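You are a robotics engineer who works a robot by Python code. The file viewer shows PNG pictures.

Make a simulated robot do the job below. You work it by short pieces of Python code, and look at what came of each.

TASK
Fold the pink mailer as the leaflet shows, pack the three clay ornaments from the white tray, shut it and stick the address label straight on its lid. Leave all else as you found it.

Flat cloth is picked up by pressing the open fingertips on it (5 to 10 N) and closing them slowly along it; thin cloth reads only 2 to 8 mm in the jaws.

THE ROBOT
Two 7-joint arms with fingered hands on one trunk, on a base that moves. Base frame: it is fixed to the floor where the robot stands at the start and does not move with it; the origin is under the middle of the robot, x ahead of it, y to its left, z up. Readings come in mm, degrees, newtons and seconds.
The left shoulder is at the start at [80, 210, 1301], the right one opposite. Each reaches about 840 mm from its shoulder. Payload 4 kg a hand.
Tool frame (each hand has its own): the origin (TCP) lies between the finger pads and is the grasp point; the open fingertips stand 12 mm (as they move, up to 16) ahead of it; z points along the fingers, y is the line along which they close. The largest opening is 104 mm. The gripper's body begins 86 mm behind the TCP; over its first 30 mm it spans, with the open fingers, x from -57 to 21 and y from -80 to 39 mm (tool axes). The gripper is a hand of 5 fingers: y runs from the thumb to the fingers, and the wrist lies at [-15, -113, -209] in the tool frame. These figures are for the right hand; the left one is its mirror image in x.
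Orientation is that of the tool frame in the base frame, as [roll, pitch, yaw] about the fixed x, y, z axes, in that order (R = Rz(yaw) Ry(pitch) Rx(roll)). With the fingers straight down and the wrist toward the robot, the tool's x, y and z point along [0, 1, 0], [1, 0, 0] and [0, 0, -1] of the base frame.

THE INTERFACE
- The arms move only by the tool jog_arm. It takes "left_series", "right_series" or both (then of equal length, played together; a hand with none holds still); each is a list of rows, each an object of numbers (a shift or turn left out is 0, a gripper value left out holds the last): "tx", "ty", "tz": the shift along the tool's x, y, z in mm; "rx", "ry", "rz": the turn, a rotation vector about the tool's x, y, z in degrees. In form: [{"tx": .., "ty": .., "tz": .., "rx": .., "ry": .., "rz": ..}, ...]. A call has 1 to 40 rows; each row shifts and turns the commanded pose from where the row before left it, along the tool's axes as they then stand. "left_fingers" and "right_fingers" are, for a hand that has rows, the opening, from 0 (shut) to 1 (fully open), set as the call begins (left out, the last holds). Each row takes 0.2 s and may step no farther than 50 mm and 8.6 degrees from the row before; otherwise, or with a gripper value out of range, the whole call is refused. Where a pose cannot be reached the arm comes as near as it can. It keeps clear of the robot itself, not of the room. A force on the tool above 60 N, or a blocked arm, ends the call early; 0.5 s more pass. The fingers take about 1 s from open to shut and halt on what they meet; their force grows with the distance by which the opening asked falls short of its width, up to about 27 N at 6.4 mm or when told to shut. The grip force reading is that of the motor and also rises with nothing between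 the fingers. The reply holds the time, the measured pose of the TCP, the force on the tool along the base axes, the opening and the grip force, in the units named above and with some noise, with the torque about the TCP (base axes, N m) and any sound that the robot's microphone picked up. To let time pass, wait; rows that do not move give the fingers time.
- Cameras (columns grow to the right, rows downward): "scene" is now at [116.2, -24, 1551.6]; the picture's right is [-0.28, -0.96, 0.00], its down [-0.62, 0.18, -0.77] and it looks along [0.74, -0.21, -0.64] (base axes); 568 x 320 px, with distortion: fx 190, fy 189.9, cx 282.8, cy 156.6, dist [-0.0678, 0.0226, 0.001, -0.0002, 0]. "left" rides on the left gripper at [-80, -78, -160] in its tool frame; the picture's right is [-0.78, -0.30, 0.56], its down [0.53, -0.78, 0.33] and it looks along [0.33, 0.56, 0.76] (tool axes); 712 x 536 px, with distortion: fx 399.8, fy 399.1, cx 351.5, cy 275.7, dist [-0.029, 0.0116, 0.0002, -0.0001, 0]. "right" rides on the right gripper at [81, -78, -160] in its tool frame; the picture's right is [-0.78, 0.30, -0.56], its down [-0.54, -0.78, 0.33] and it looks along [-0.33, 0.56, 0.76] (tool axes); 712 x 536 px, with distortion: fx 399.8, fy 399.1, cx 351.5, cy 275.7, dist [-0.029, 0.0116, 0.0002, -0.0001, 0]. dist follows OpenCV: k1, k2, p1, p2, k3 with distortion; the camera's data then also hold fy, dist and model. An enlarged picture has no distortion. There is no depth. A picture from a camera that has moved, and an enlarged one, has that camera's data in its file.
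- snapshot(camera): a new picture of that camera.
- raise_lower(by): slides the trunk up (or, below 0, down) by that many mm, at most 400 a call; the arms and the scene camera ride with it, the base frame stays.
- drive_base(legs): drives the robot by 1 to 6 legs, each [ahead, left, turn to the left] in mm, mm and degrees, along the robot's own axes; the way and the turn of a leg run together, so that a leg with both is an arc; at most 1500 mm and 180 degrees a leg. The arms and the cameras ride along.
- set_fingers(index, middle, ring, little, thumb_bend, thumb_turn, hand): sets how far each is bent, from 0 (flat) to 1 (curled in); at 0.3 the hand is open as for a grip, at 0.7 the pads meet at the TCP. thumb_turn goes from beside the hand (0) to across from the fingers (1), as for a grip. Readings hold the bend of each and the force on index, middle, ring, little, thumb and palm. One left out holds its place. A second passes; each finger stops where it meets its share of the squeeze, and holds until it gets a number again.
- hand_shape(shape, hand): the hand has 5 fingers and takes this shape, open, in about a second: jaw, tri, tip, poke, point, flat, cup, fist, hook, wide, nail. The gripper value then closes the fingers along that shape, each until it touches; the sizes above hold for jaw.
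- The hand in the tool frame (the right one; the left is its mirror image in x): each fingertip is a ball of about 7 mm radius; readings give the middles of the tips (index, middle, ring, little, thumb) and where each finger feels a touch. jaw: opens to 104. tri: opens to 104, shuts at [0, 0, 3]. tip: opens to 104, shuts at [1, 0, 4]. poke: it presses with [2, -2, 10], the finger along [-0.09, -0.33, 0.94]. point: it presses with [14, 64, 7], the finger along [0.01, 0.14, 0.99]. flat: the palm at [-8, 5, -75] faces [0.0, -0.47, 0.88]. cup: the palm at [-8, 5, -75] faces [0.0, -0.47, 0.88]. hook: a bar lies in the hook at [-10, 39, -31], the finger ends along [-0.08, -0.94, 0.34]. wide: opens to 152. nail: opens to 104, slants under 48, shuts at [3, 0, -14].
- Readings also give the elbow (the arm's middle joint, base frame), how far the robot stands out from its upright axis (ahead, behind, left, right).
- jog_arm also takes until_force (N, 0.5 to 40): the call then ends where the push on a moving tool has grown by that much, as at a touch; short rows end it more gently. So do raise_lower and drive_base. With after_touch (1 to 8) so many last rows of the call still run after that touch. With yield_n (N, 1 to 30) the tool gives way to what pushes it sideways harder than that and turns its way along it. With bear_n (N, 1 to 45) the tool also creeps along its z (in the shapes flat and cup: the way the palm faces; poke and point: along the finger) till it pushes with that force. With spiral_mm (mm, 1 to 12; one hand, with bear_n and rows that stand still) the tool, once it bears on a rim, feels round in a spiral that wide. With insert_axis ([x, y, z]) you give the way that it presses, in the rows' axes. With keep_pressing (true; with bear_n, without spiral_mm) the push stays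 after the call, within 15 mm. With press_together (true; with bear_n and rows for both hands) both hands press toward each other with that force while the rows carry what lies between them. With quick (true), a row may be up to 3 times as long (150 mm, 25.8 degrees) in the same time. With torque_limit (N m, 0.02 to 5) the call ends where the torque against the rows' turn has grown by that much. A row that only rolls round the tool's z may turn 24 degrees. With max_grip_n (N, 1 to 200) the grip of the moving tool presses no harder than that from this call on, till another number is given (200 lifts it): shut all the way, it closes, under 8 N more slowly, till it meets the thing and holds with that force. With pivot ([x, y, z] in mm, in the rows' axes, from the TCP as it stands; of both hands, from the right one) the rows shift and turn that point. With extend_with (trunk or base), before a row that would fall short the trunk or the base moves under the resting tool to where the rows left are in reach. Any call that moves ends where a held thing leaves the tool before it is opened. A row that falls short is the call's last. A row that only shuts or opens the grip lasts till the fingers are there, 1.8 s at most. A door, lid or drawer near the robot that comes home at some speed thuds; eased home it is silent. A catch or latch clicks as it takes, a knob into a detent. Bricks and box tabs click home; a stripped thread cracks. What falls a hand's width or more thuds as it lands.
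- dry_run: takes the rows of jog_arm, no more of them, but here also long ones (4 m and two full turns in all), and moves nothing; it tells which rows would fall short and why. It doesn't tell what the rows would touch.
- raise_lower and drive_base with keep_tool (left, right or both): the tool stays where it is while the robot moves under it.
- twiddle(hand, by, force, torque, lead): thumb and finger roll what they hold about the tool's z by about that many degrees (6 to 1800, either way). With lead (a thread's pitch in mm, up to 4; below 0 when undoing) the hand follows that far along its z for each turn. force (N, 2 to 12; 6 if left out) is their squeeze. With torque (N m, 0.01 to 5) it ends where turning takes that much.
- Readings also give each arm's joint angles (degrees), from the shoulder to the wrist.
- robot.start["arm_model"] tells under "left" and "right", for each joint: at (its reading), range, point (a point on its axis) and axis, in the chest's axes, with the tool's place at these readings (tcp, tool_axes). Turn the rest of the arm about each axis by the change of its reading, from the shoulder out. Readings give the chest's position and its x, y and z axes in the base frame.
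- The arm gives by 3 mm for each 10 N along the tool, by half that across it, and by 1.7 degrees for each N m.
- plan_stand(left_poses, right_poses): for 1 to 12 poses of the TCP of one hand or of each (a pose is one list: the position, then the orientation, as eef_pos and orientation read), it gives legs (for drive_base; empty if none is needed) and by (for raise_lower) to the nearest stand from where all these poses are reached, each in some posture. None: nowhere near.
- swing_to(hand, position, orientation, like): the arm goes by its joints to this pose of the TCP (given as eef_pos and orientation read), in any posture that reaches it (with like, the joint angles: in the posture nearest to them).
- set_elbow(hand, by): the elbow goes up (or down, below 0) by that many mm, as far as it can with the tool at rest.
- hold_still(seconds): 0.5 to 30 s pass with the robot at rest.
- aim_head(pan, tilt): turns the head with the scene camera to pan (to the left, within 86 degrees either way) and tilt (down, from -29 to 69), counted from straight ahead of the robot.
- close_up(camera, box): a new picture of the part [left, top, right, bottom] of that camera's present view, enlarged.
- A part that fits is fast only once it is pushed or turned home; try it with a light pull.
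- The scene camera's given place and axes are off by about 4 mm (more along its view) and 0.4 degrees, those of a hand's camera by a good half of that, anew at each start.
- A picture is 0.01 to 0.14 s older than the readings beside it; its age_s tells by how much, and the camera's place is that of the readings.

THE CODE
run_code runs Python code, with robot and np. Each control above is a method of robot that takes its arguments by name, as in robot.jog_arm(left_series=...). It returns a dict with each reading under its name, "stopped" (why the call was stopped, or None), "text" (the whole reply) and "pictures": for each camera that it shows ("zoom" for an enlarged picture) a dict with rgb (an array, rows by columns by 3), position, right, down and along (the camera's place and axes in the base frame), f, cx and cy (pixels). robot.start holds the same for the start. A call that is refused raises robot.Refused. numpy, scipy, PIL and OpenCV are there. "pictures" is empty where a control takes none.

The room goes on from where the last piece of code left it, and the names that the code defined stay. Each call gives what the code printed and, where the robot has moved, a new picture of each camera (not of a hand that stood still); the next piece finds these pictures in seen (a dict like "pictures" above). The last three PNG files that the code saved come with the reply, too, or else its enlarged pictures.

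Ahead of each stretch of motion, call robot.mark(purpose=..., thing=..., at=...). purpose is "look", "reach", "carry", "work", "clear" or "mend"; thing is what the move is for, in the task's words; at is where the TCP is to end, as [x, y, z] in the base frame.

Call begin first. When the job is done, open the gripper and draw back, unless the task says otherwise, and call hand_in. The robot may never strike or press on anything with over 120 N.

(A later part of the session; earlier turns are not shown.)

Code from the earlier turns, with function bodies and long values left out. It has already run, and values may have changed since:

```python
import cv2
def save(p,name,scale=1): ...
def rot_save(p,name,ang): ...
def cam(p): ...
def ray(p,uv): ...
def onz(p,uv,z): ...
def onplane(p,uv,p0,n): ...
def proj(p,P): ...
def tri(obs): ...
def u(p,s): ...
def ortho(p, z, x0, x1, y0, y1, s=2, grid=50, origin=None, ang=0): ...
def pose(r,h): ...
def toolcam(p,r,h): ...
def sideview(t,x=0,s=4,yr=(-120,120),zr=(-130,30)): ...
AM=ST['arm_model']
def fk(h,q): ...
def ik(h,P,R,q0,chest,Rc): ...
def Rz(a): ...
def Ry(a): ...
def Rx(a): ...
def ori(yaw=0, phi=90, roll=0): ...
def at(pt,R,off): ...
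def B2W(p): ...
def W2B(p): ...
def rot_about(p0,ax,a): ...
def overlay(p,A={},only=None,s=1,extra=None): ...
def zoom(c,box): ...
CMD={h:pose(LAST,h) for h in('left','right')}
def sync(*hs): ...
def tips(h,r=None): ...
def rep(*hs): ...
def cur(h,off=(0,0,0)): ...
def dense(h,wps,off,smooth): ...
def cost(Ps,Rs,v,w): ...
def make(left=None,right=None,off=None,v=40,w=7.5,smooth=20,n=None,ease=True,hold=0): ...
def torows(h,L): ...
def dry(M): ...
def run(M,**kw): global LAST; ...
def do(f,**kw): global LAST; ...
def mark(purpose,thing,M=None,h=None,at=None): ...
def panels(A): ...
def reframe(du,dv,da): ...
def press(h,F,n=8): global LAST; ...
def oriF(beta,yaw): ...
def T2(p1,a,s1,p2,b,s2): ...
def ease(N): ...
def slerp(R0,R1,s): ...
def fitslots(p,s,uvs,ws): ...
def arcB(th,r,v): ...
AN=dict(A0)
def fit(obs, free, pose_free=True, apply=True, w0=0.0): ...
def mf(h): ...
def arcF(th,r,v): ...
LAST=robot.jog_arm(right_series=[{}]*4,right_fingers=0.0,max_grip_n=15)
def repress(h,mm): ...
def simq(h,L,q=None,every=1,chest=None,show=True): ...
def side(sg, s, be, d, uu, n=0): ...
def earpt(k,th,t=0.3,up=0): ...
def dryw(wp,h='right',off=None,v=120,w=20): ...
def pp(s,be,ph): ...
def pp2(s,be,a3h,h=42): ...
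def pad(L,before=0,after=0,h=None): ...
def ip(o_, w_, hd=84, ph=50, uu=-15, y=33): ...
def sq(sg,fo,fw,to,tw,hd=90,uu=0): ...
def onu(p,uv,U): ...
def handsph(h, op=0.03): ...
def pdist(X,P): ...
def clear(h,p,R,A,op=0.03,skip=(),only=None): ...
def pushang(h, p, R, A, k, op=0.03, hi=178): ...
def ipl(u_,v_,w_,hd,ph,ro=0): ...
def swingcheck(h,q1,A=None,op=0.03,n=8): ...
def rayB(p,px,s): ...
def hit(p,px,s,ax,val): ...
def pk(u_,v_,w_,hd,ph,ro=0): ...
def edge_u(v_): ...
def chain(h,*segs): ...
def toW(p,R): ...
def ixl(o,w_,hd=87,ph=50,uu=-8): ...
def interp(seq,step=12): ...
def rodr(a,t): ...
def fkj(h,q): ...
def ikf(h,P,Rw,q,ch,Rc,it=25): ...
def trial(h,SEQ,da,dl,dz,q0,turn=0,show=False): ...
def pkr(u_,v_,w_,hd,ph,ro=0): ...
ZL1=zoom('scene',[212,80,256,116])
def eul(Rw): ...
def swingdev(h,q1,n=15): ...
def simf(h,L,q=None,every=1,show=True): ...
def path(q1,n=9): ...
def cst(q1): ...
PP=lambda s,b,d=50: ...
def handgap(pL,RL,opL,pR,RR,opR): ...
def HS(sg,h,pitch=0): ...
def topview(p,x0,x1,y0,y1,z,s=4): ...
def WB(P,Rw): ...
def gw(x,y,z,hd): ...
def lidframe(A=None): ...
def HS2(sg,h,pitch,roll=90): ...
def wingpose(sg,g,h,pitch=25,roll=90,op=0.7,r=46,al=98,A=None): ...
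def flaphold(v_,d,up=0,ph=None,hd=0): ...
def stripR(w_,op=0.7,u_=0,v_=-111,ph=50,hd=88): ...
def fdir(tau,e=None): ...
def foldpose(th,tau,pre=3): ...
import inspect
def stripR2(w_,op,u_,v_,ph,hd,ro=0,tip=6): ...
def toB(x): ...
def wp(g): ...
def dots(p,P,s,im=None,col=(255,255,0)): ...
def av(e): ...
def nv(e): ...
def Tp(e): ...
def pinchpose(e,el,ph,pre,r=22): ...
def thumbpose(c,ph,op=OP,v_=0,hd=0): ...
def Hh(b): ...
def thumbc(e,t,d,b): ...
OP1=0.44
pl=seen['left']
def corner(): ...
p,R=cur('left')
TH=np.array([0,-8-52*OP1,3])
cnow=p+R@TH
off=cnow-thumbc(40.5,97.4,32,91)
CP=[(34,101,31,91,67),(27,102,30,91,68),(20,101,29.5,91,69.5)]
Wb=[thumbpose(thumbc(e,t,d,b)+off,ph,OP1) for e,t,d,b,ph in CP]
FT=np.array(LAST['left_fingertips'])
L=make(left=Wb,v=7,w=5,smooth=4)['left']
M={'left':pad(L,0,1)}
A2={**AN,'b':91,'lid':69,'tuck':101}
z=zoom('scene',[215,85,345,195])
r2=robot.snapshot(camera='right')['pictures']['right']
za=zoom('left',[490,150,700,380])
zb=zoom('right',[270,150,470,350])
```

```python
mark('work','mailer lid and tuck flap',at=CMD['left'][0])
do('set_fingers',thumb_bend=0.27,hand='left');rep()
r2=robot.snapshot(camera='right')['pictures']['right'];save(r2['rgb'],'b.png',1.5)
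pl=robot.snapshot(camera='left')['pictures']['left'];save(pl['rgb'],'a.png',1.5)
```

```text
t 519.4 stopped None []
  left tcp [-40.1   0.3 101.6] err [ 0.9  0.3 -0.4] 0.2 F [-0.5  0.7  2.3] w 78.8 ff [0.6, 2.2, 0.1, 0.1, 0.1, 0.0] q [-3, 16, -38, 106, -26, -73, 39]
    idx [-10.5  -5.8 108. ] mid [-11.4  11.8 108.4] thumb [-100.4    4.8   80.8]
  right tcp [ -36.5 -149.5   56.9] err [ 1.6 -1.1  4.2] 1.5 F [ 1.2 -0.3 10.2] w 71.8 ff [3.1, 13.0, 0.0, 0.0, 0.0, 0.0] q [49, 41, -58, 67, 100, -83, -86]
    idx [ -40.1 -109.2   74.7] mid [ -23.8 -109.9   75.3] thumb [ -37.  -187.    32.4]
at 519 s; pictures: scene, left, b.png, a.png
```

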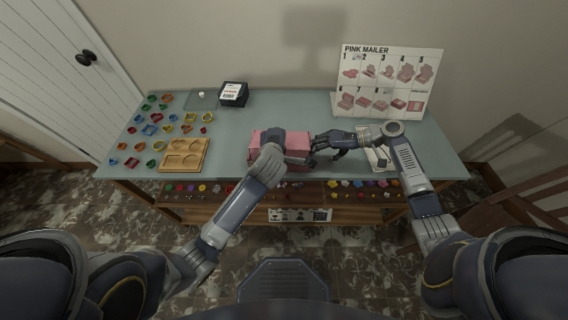

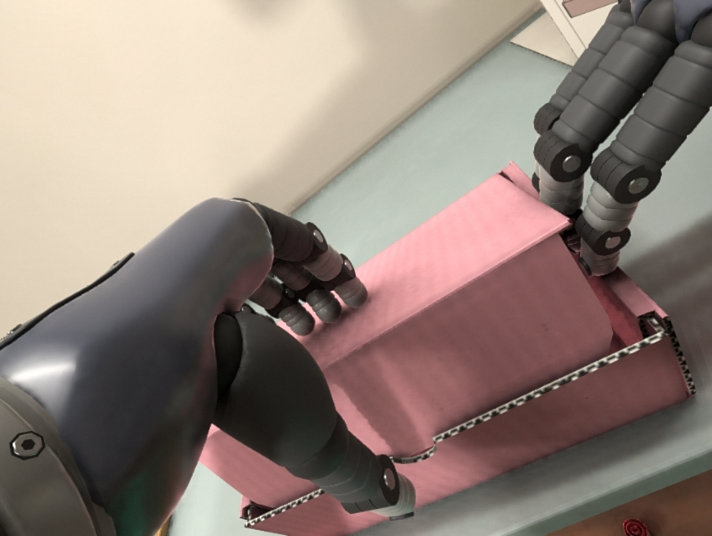

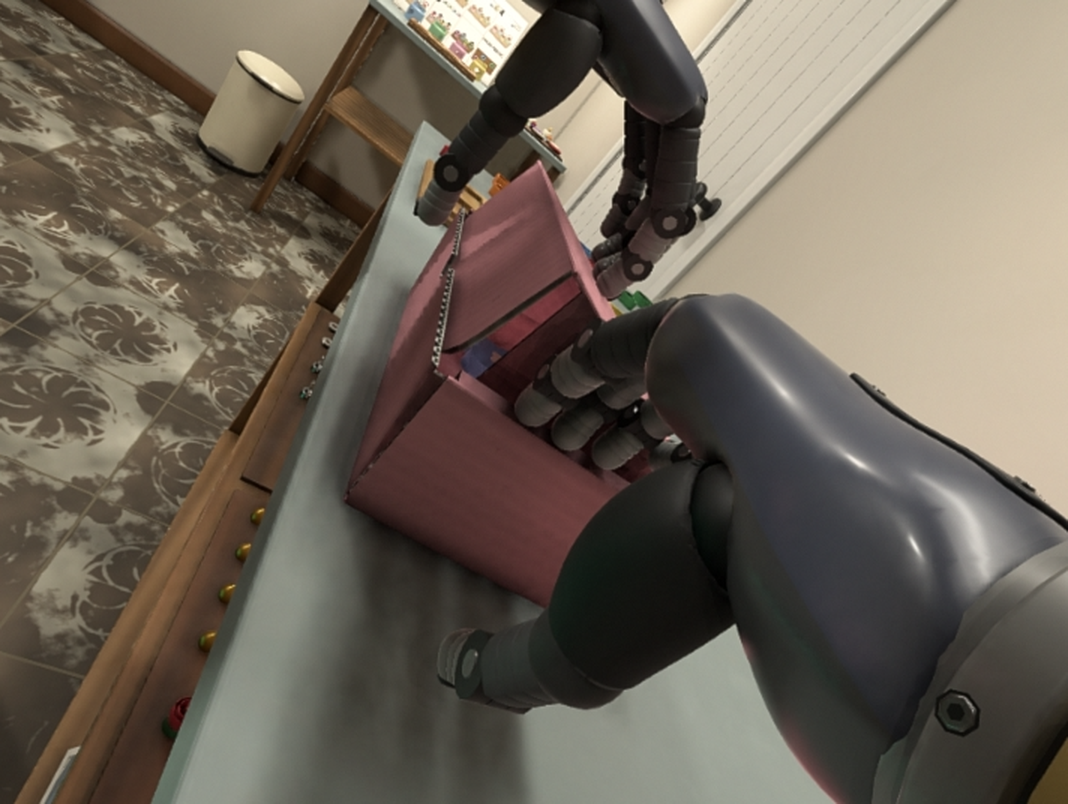

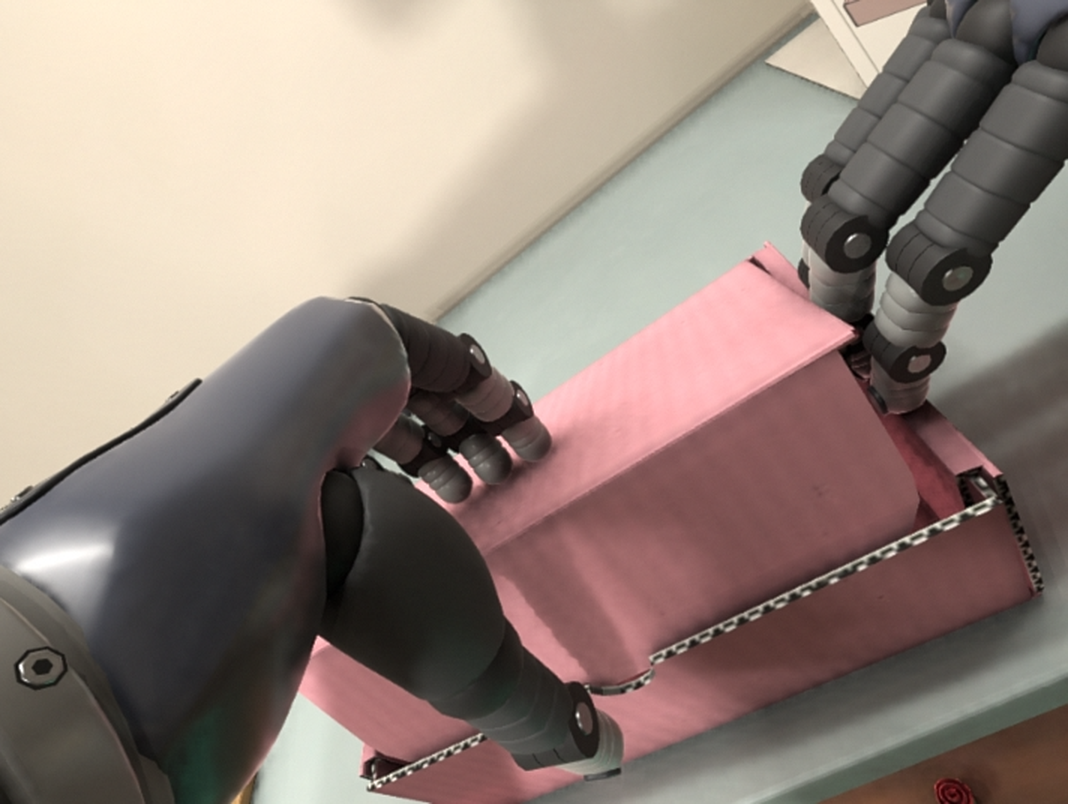

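```python
p,R=cur('left');t=tips('left');f0=(t[0]+t[1])/2;H=np.array([70.,f0[1],70.7]);d=f0-H;r_=np.hypot(d[0],d[2]);a0=np.degrees(np.arctan2(d[2],-d[0]));print(r_,a0)
fo=R.T@(f0-p+[-0.9,0,0.4])
def fp(a_,ph): R_=ori(0,ph);return (H+r_*av(a_)+[-0.9,0,0.4]-R_@fo,R_)
WL=[fp(20,70),fp(14,71),fp(8,72),fp(3.5,72)]
LL=pad(make(left=WL,v=5,w=5,smooth=3)['left'],3,2,'left')
pr,Rr=cur('right')
LR=chain('right',([(pr+[0,-1,9],Rr)],dict(n=1,ease=False)),([(pr+[-3,-18,32],Rr),(pr+[-25,-60,85],ori(75,62))],dict(v=20,w=5,smooth=10)))
n=max(len(LL),len(LR));M={'left':pad(LL,0,n-len(LL)),'right':pad(LR,0,n-len(LR))}
Q=simf('right',M['right'],every=20);Q=simf('left',M['left'],every=20)
mark('work','mailer lid',M,'left');run(M)
z=zoom('scene',[215,85,345,195]);save(z['rgb'],'z0.png',2)
```

```text
89.19662910966993 24.85074062815198
0 [ -38. -149.   62.] [48, 42, -58, 67, 99, -83, -84] e 0.1 elbow [-330. -389.  163.]
12 [ -63. -208.  138.] [64, 41, -56, 87, 97, -86, -67] e 0.1 elbow [-379. -411.  157.]
0 [-41.  -0. 102.] [-3, 16, -38, 106, -26, -73, 39] e 0.0 elbow [-403.  193.  100.]
12 [-49.  -0.  71.] [-3, 13, -39, 104, -26, -71, 40] e 0.0 elbow [-419.  194.   96.]
t 522.6 stopped None ["left joints allow a turn about the tool's z of: [240.0, -170.0]", "right joints allow a turn about the tool's z of: [200.0, -130.0]"]
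  left tcp [-48.7  -0.3  71.3] err [ 0.7 -0.3  0.1] 0.5 F [0.3 0.1 2.8] w 79.1 ff [0.2, 2.4, 0.0, 0.1, 0.0, 0.1] q [-2, 12, -38, 104, -27, -70, 39]
    idx [-18.9  -6.6  76.6] mid [-17.    9.8  78.3] thumb [-109.6    4.5   52.7]
  right tcp [ -64.5 -208.7  139. ] err [-1.4 -0.2  1.3] 0.1 F [-0.6 -0.1 -0.2] w 70.1 ff [0.0, 0.1, 0.0, 0.0, 0.0, 0.1] q [64, 40, -56, 88, 96, -86, -67]
    idx [ -59.3 -168.2  156.1] mid [ -43.5 -172.9  156. ] thumb [ -73.4 -245.7  115.3]
at 523 s; pictures: scene, right, left, z0.png
```

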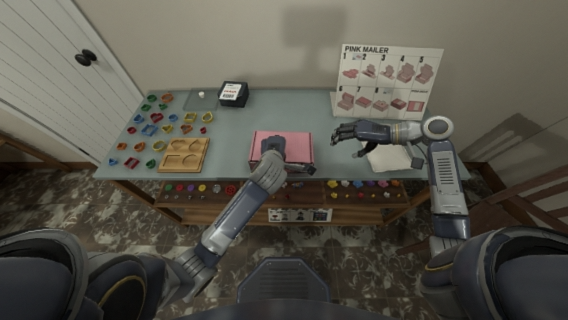

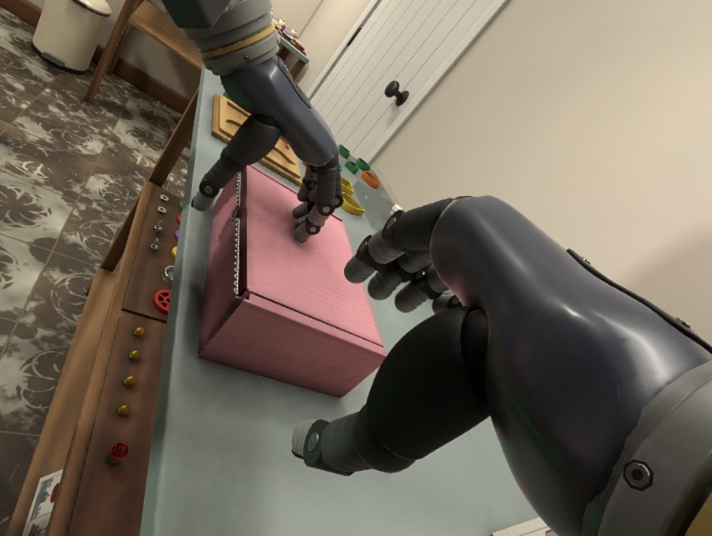

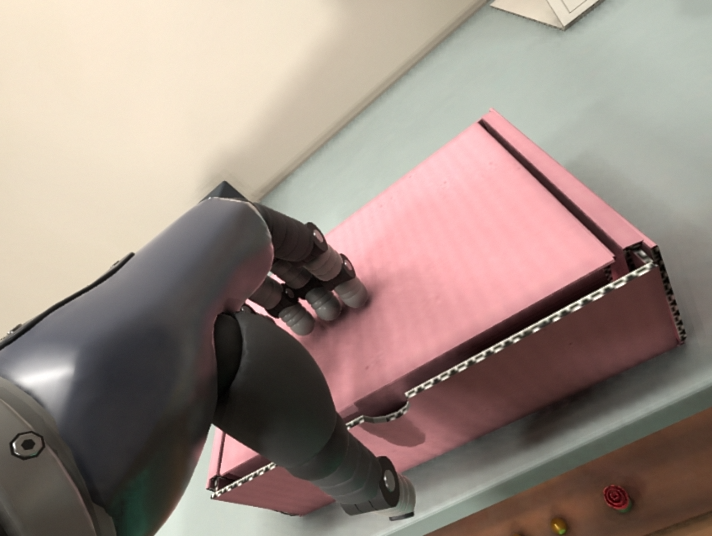

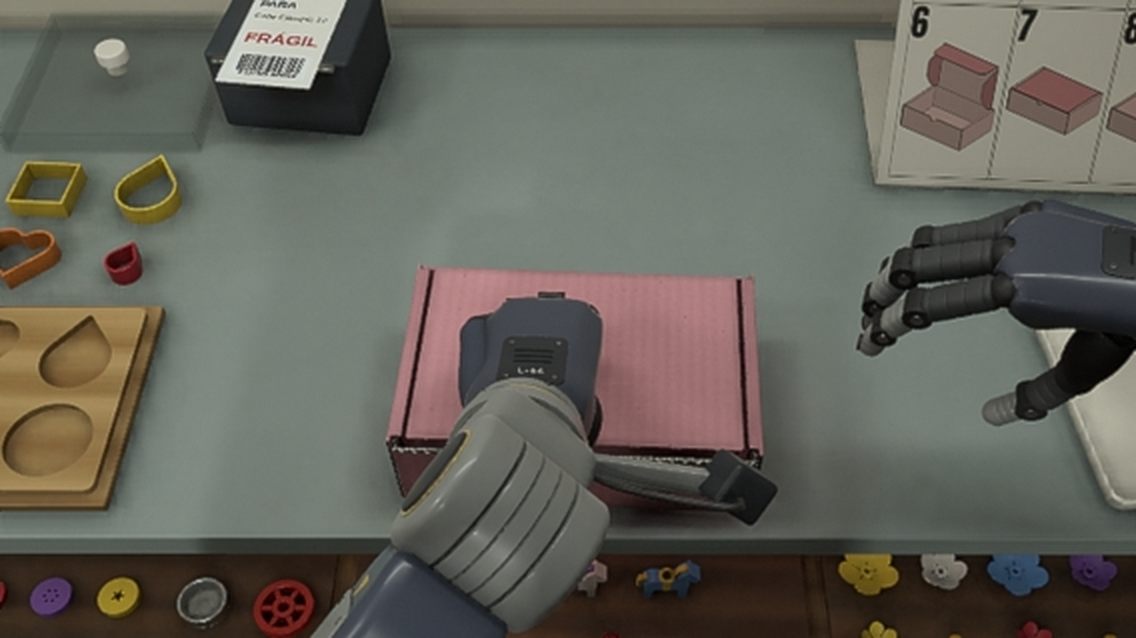

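```python
p,R=cur('left')
M={'left':pad(make(left=[(p+[0,0,-6],R)],n=3,ease=False)['left'],0,3)}
mark('work','mailer lid (press home)',M);run(M)
r2=robot.snapshot(camera='right')['pictures']['right'];zb=zoom('right',[170,140,410,410]);save(zb['rgb'],'b.png',1.6)
```

```text
t 523.9 stopped None ["left joints allow a turn about the tool's z of: [240.0, -170.0]"]
  left tcp [-49.5  -1.4  66.7] err [-0.1 -1.4  1.5] 0.7 F [1.  0.9 6.2] w 79.1 ff [2.0, 4.2, 0.0, 0.1, 0.0, 0.0] q [-2, 12, -38, 104, -27, -69, 40]
    idx [-19.7  -7.6  72.1] mid [-17.9   8.8  73.8] thumb [-110.4    3.3   47.8]
at 524 s; pictures: scene, left, b.png
```

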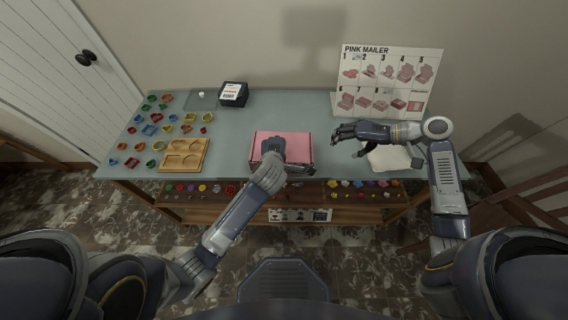

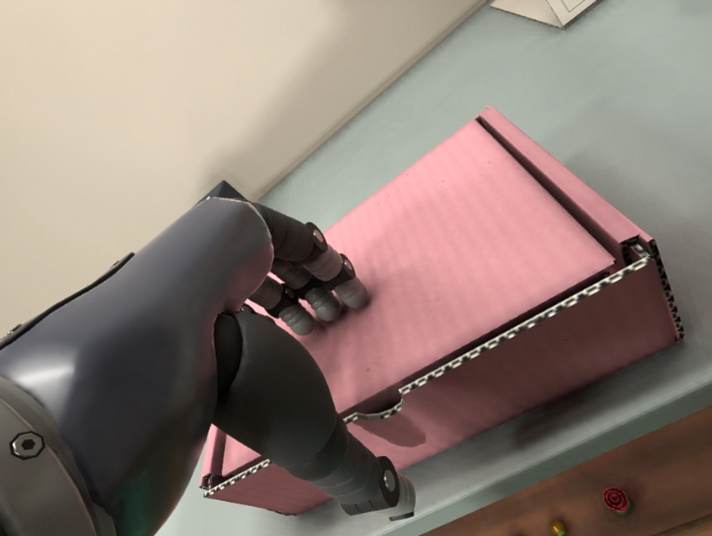

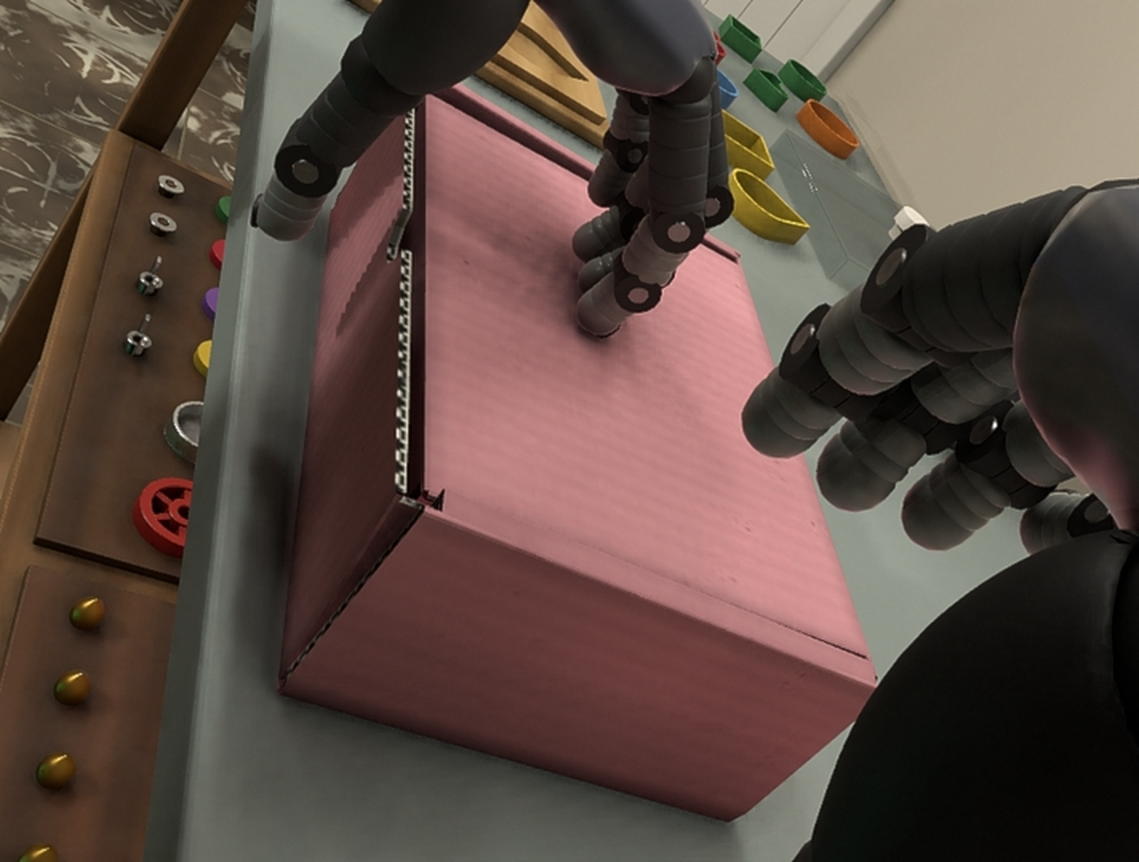

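```python
p,R=cur('left')
M={'left':pad(chain('left',([(p+[0,0,10],R)],dict(n=4,ease=False)),([(p+[0,0,26],R)],dict(n=3,ease=False))),0,1)}
mark('clear','mailer lid',M);run(M)
r2=robot.snapshot(camera='right')['pictures']['right'];zb=zoom('right',[170,140,410,410]);save(zb['rgb'],'b.png',1.6)
```

```text
t 525.8 stopped None ["left joints allow a turn about the tool's z of: [240.0, -170.0]"]
  left tcp [-49.1   1.1  88.4] err [ 0.3  1.1 -2.8] 0.4 F [0.2 0.3 0.6] w 77.1 ff [0.1, 0.0, 0.0, 0.1, 0.0, 0.1] q [-1, 15, -41, 107, -24, -75, 39]
    idx [-19.3  -5.2  93.6] mid [-19.2  11.9  93.9] thumb [-107.5    6.2   69.7]
at 526 s; pictures: scene, left, b.png
```

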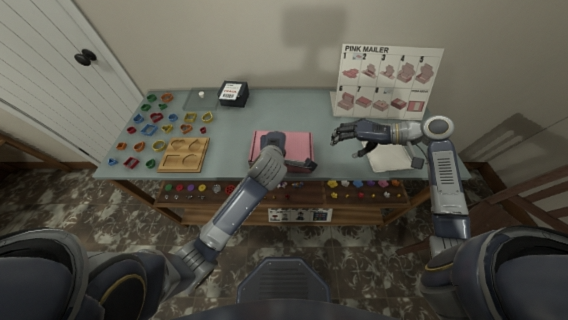

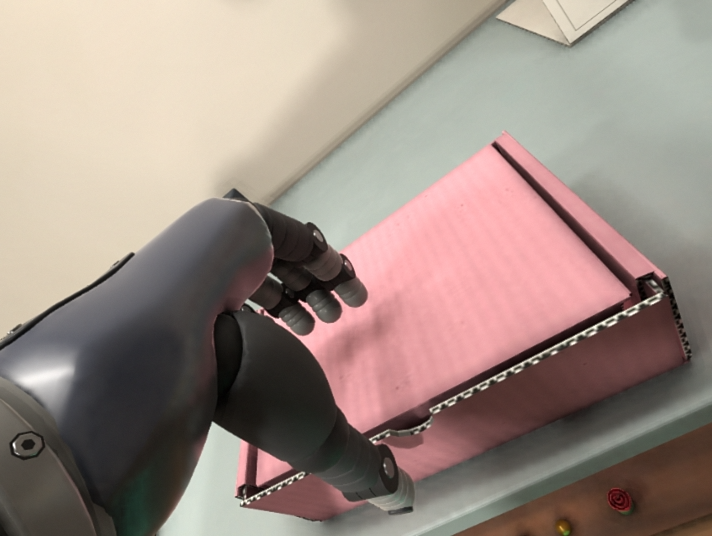

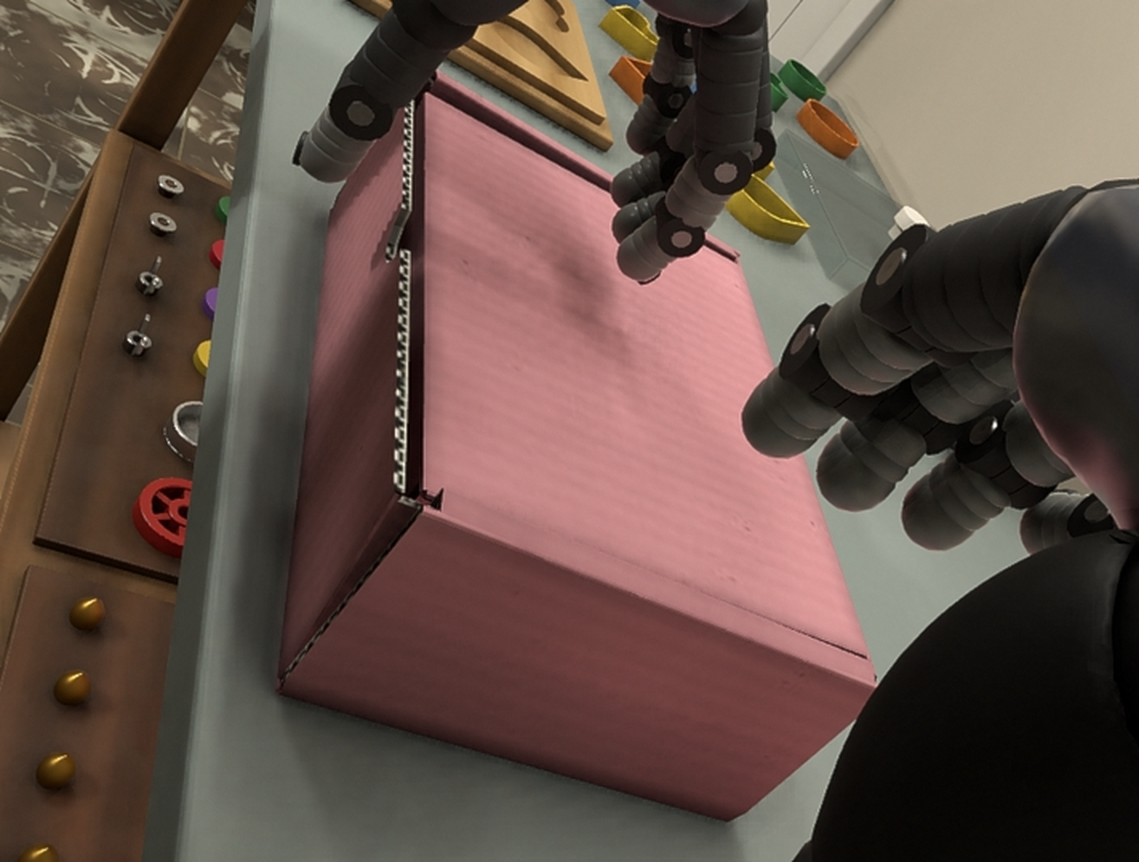

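```python
ZL2=zoom('scene',[212,76,256,112]);save(ZL2['rgb'],'a.png',2.4)
zl=zoom('scene',[372,84,432,124]);save(zl['rgb'],'b.png',2.4)
save(ZL1['rgb'],'c.png',1.6);print(ZL1['position'],ZL2['position'])
```

```text
[ 186.7 -369.6 1444.6] [ 146.6 -382.6 1443.3]
at 526 s; pictures: a.png, b.png, c.png
```

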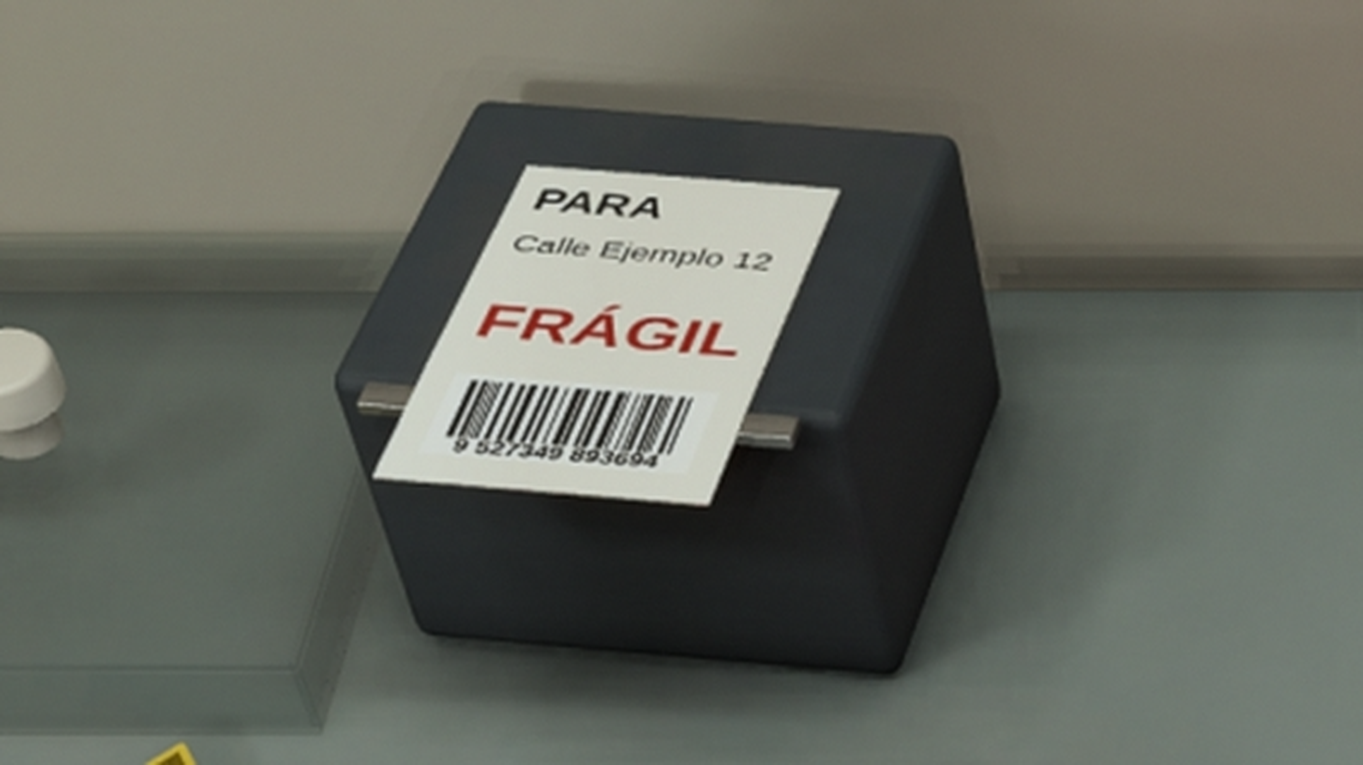

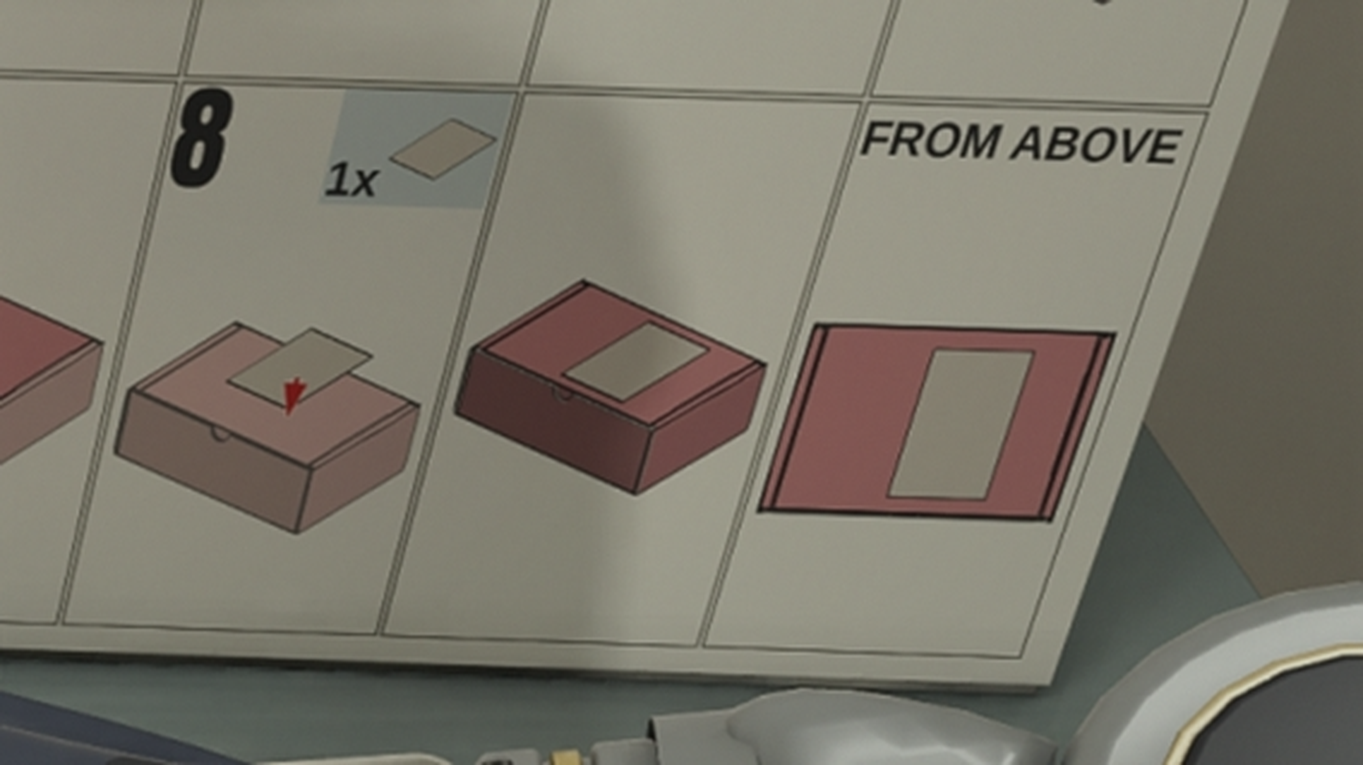

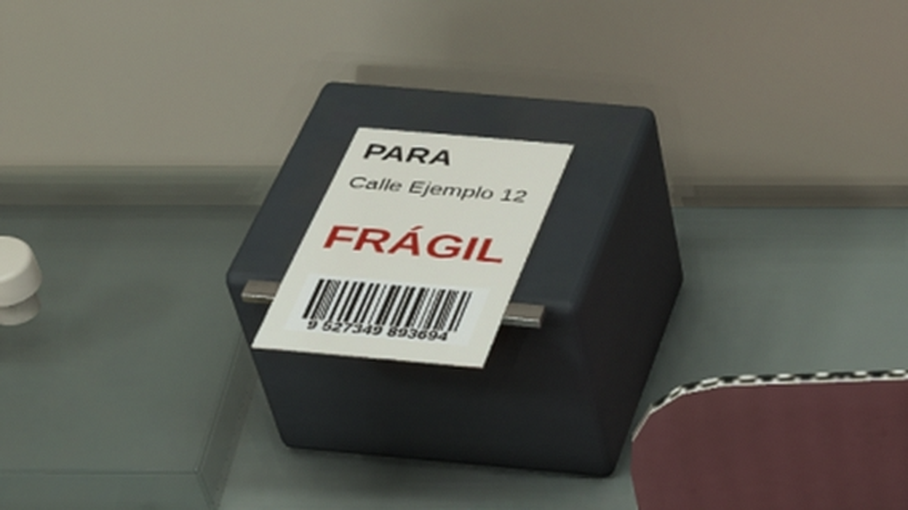

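```python
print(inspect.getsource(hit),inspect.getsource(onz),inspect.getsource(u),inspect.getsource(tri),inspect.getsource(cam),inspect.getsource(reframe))
s=2.4
bl=hit(ZL2,(420,634),s,2,0);br=hit(ZL2,(900,676),s,2,0);bb=hit(ZL2,(1002,393),s,2,0);print(bl,br,bb,np.linalg.norm(bl-br),np.linalg.norm(bb-br))
for w_ in (80,85,90,95,100,105):
    print(w_,'tl',hit(ZL2,(333,385),s,2,w_),'tr',hit(ZL2,(842,418),s,2,w_),'tb',hit(ZL2,(957,138),s,2,w_))
Hm=cv2.getPerspectiveTransform(np.float32([(758,511),(1052,520),(1115,334),(816,324)]),np.float32([(113.3,-72),(-113.3,-72),(-113.3,72),(113.3,72)]))
print(cv2.perspectiveTransform(np.float32([[(888,496),(986,499),(1034,352),(935,349)]]),Hm)[0])
```

```text
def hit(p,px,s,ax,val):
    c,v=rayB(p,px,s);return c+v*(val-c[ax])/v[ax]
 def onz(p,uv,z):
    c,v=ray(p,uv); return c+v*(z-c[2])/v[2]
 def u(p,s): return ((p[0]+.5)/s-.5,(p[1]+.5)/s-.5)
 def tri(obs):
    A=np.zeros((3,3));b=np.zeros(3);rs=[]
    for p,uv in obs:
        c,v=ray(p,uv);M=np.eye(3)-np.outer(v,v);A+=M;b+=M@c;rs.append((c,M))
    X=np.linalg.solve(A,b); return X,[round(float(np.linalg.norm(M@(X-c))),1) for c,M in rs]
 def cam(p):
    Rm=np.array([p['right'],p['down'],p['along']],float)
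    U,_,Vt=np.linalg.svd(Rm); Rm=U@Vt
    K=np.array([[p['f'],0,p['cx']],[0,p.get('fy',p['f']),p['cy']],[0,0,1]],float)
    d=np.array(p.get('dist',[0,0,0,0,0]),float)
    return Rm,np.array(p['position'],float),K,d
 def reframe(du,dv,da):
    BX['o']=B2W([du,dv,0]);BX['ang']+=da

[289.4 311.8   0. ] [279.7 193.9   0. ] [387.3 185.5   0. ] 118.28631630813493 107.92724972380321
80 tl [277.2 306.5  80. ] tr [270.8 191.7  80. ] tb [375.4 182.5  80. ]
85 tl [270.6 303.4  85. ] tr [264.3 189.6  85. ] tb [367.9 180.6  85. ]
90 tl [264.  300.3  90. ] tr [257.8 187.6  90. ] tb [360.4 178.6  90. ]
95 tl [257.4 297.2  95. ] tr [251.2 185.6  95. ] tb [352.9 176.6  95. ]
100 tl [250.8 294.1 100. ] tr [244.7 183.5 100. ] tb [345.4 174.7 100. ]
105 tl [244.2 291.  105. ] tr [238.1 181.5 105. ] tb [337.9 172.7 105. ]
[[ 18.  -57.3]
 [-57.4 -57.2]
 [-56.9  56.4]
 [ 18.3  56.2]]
at 526 s; pictures: none, as the robot has not moved
```

```python
LC=[(372,479),(711,506),(841,188),(526,165)]
for w_ in (66,70,74,78,82):
    P=np.array([hit(ZL2,c,s,2,w_) for c in LC]);d=[np.linalg.norm(P[i]-P[(i+1)%4]).round(1) for i in range(4)]
    a1=np.degrees(np.arctan2(*(P[3]-P[0]+P[2]-P[1])[1::-1]));a2=np.degrees(np.arctan2(*(P[0]-P[1]+P[3]-P[2])[1::-1]))-90
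    print(w_,P[:,:2].round(1).tolist(),d,a1.round(1),a2.round(1),'bar',hit(ZL2,(358,402),s,2,w_),hit(ZL2,(795,433),s,2,w_))
LC1=[(251,347),(484,368),(574,144),(358,127)]
for c,c1 in zip(LC,LC1):
    X,e=tri([(ZL2,u(c,2.4)),(ZL1,u(c1,1.6))]);print(W2B(X),e)
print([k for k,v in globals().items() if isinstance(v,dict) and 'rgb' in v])
```

```text
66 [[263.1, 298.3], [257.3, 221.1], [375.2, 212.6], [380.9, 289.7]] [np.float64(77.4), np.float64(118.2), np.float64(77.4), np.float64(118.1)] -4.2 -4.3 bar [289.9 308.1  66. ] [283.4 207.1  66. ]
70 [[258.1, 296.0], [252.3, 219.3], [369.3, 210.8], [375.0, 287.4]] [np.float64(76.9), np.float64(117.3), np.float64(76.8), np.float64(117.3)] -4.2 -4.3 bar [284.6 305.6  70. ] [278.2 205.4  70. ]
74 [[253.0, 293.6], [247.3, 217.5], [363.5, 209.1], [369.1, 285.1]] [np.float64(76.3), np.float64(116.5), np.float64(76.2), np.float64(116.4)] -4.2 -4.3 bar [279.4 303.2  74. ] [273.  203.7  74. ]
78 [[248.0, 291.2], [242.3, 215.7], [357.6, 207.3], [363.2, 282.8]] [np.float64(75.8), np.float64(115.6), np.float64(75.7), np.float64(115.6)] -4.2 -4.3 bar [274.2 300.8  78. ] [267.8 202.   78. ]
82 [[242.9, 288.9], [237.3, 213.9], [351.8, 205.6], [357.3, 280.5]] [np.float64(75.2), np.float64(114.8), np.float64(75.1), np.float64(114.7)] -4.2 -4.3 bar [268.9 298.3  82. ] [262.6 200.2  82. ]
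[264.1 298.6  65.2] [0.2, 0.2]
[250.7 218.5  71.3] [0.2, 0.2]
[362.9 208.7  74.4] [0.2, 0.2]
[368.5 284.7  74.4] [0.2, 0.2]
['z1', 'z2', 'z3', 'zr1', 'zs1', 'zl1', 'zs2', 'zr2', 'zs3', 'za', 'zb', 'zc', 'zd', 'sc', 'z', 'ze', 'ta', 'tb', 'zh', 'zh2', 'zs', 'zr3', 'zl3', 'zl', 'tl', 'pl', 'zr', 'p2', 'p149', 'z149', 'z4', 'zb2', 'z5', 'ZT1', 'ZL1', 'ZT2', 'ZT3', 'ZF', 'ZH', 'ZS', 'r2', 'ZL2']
at 526 s; pictures: none, as the robot has not moved
```

```python
def PU(hd,pt,ro=-180): return Rz(hd)@Ry(pt)@Rx(ro)@ori(0,0)
p,R=cur('left');ch=np.array(LAST['chest position']);Rc=np.array(LAST['chest axes']).T
lo,hi=np.array(AM['left']['range']).T;print(lo,hi)
def summ(h,L,q=None):
    lo,hi=np.array(AM[h]['range']).T;q=np.array(LAST[h+'_joint angles']) if q is None else q;Q=[q];E=[];EL=[]
    for P,Rw in L:
        q,e,el=ikf(h,P,Rw,q,ch,Rc);Q.append(q);E.append(e);EL.append(W2B(el))
    Q=np.array(Q);return Q[-1],'n %d q %s j6 %d..%d step %d marg %d e %.1f elbow %s minw %d'%(len(L),Q[-1].round().astype(int).tolist(),Q[:,5].min(),Q[:,5].max(),np.abs(np.diff(Q,axis=0)).max(),np.minimum(Q-lo,hi-Q).min(),max(E),EL[-1].round(),min(x[2] for x in EL))
for sg in (-1,1):
  for pt0 in (40,55,70):
    W=[(p+[0,5,45],ori(0,70)),(np.array([20,110,170.]),PU(0,pt0,sg*60)),(np.array([110,210,150.]),PU(-4,pt0*.6,sg*130)),(np.array([200,259,85.]),PU(-4,5,sg*180)),(np.array([258,255,74.]),PU(-4,3,sg*180))]
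    L=make(left=W,v=40,w=8,smooth=25)['left'];q,s_=summ('left',L);print(sg,pt0,s_)
    keep=CMD['left'];CMD['left']=L[-1]
    L2=make(left=[(np.array([235,255,115.]),PU(-4,3,sg*180)),(np.array([-50,-25,130.]),PU(0,12,sg*180)),(np.array([-50,-25,100.]),PU(0,16,sg*180))],v=30,w=8,smooth=20)['left'];CMD['left']=keep
    print('     ',summ('left',L2,q)[1])
```

```text
[-107.  -66. -147.    2. -164. -115. -172.] [107. 124. 147. 147. 164. 115. 172.]
-1 40 n 27 q [3, 54, 10, 32, 10, -38, 156] j6 -84..-38 step 13 marg 12 e 0.1 elbow [-241.  198.  200.] minw 97
      n 17 q [-97, 69, 99, 100, -61, -48, 170] j6 -66..-38 step 10 marg 2 e 0.2 elbow [-514.  -98.  285.] minw 134
-1 55 n 27 q [1, 55, 16, 32, 6, -38, 154] j6 -94..-38 step 13 marg 15 e 0.1 elbow [-239.  188.  202.] minw 101
      n 17 q [-97, 68, 99, 100, -61, -49, 170] j6 -66..-38 step 10 marg 2 e 0.2 elbow [-515.  -98.  284.] minw 133
-1 70 n 28 q [-1, 55, 22, 32, 4, -38, 152] j6 -105..-38 step 12 marg 9 e 0.0 elbow [-237.  180.  204.] minw 101
      n 17 q [-97, 69, 100, 100, -61, -48, 169] j6 -65..-38 step 10 marg 2 e 0.2 elbow [-514. -100.  289.] minw 138
1 40 n 28 q [22, 68, -86, 32, 66, -24, -170] j6 -77..-23 step 15 marg 2 e 0.0 elbow [-229.  315.  278.] minw 95
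      n 17 q [11, 59, -91, 99, 22, -90, -96] j6 -91..-23 step 10 marg 2 e 0.2 elbow [-226.  259.  238.] minw 237
1 55 n 28 q [22, 68, -85, 32, 66, -24, -170] j6 -78..-24 step 15 marg 2 e 0.2 elbow [-229.  315.  277.] minw 101
      n 17 q [11, 58, -91, 99, 22, -90, -96] j6 -91..-24 step 10 marg 2 e 0.2 elbow [-228.  259.  234.] minw 234
1 70 n 28 q [22, 68, -84, 32, 65, -24, -170] j6 -86..-24 step 15 marg 2 e 0.2 elbow [-230.  315.  275.] minw 101
      n 17 q [11, 58, -90, 99, 21, -91, -97] j6 -91..-24 step 10 marg 2 e 0.2 elbow [-230.  259.  232.] minw 231
at 526 s; pictures: none, as the robot has not moved
```

```python
ch0_=ch.copy()
for dz in (0,-80,80):
 for da in (0,80):
  for hd in (-16,-4,8):
    ch=ch0_+Rc@[da,0,dz]
    W=[(p+[0,5,45],ori(0,70)),(np.array([20,110,170.]),PU(0,50,60)),(np.array([110,210,150.]),PU(hd,30,130)),(np.array([200,259,85.]),PU(hd,4,180)),(np.array([258,255,74.]),PU(hd,2,180))]
    L=make(left=W,v=40,w=8,smooth=25)['left'];q0,_,_=ikf('left',*CMD['left'],np.array(LAST['left_joint angles']),ch,Rc,60);q,s_=summ('left',L,q0);print(dz,da,hd,s_)
ch=ch0_
```

```text
0 0 -16 n 29 q [29, 84, -132, 37, 105, -6, -169] j6 -80..-6 step 29 marg 2 e 133.1 elbow [-250.  370.  322.] minw 99
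0 0 -4 n 28 q [22, 67, -83, 32, 63, -23, -170] j6 -77..-23 step 13 marg 2 e 0.0 elbow [-232.  315.  271.] minw 99
0 0 8 n 27 q [16, 62, -65, 32, 27, -32, -144] j6 -77..-32 step 13 marg 27 e 0.1 elbow [-231.  282.  243.] minw 99
0 80 -16 n 29 q [39, 79, -118, 59, 86, -9, -169] j6 -95..-9 step 22 marg 2 e 0.2 elbow [-184.  396.  345.] minw 90
0 80 -4 n 28 q [36, 47, -60, 63, 29, -40, -167] j6 -91..-39 step 14 marg 3 e 0.1 elbow [-238.  329.  178.] minw 90
0 80 8 n 27 q [26, 42, -47, 63, 7, -47, -151] j6 -87..-46 step 14 marg 17 e 0.1 elbow [-232.  287.  159.] minw 90
-80 0 -16 n 29 q [33, 94, -128, 46, 107, -12, -169] j6 -94..-11 step 34 marg 3 e 120.1 elbow [-256.  387.  285.] minw 47
-80 0 -4 n 28 q [25, 67, -65, 43, 48, -39, -170] j6 -94..-38 step 11 marg 2 e 0.3 elbow [-240.  324.  187.] minw 47
-80 0 8 n 27 q [21, 67, -65, 43, 30, -44, -146] j6 -94..-43 step 11 marg 20 e 0.0 elbow [-229.  305.  187.] minw 47
-80 80 -16 n 29 q [45, 81, -102, 67, 78, -25, -170] j6 -103..-24 step 18 marg 2 e 0.3 elbow [-209.  418.  268.] minw 28
-80 80 -4 n 28 q [36, 52, -57, 71, 32, -52, -166] j6 -103..-51 step 11 marg 5 e 0.0 elbow [-225.  342.  118.] minw 28
-80 80 8 n 27 q [33, 55, -63, 71, 19, -56, -143] j6 -103..-56 step 11 marg 11 e 0.0 elbow [-208.  339.  132.] minw 28
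80 0 -16 n 29 q [13, 66, -137, 10, 12, 20, -73] j6 -75..21 step 94 marg 3 e 102.6 elbow [-206.  270.  365.] minw 171
80 0 -4 n 28 q [13, 67, -128, 16, 108, -6, -169] j6 -69..-6 step 44 marg 2 e 33.7 elbow [-223.  280.  335.] minw 171
80 0 8 n 27 q [3, 61, -53, 5, 30, -14, -155] j6 -65..-13 step 18 marg 2 e 0.1 elbow [-218.  221.  316.] minw 171
80 80 -16 n 29 q [28, 76, -140, 45, 71, 8, -137] j6 -95..7 step 29 marg 2 e 0.2 elbow [-146.  345.  412.] minw 170
80 80 -4 n 28 q [32, 44, -63, 49, 30, -26, -168] j6 -89..-26 step 21 marg 2 e 0.2 elbow [-237.  314.  249.] minw 170
80 80 8 n 27 q [7, 34, -13, 49, -4, -33, -165] j6 -82..-32 step 18 marg 3 e 0.1 elbow [-243.  215.  212.] minw 170
at 526 s; pictures: none, as the robot has not moved
```

```python
HD=3.5
W=[(p+[0,5,45],ori(0,70)),(np.array([15,110,165.]),PU(2,50,62)),(np.array([115,215,135.]),PU(HD,27,135)),(np.array([185,252,86.]),PU(HD,5,178)),(np.array([212,255,77.]),PU(HD,1,180))]
L=make(left=W,v=36,w=8,smooth=25)['left'];print(summ('left',L)[1])
A2={**AN,'b':90,'lid':91,'tuck':90,'wl':90,'wr':90}
print([min(v[0] for v in clear('left',*toB(x),A2,0.35,only=['lid','f','sl','s1l']).values()) for x in L])
r=robot.dry_run(left_series=torows('left',L+make(left=[(np.array([260,255,75.]),PU(HD,1,180))],n=1)['left']));print(r['text'][:700])
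```

```text
n 26 q [29, 54, -65, 53, 23, -37, -148] j6 -77..-36 step 13 marg 22 e 0.0 elbow [-280.  319.  207.] minw 99
[21.7, 47.8, 52.5, 55.6, 59.1, 62.8, 64.7, 69.2, 75.1, 80.2, 76.8, 71.5, 67.6, 65.7, 63.4, 63.9, 68.1, 72.5, 73.4, 68.1, 64.6, 65.3, 53.7, 42.5, 31.2, 25.5]
every row is in reach
left fingertips at the last pose, as now bent (base frame): [[802.0, -4.0, 868.0], [805.0, -21.0, 868.0], [804.0, -38.0, 868.0], [795.0, -55.0, 865.0], [802.0, -16.0, 959.0]]
at 526 s; pictures: scene
```

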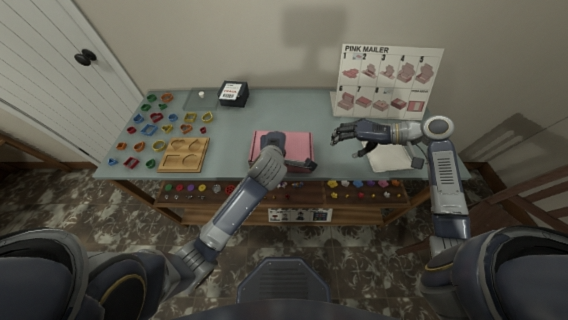

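```python
M={'left':L}
mark('reach','address label',M);run(M)
ZL3=zoom('scene',[208,76,262,122]);save(ZL3['rgb'],'a.png',2)
PL3=robot.snapshot(camera='left')['pictures']['left'];save(PL3['rgb'],'b.png',1.7)
```

```text
t 531.8 stopped None ["left joints allow a turn about the tool's z of: [100.0, -30.0]"]
  left tcp [213.7 255.1  76.3] err [ 1.7  0.1 -0.7] 0.2 F [-1.1  0.1  0. ] w 77.1 ff [0.1, 0.1, 0.0, 0.0, 0.0, 0.0] q [29, 53, -64, 54, 22, -38, -150]
    idx [217.2 261.5  46.2] mid [217.9 244.4  46.1] thumb [214.6 250.3 137.6]
at 532 s; pictures: scene, left, a.png, b.png
```

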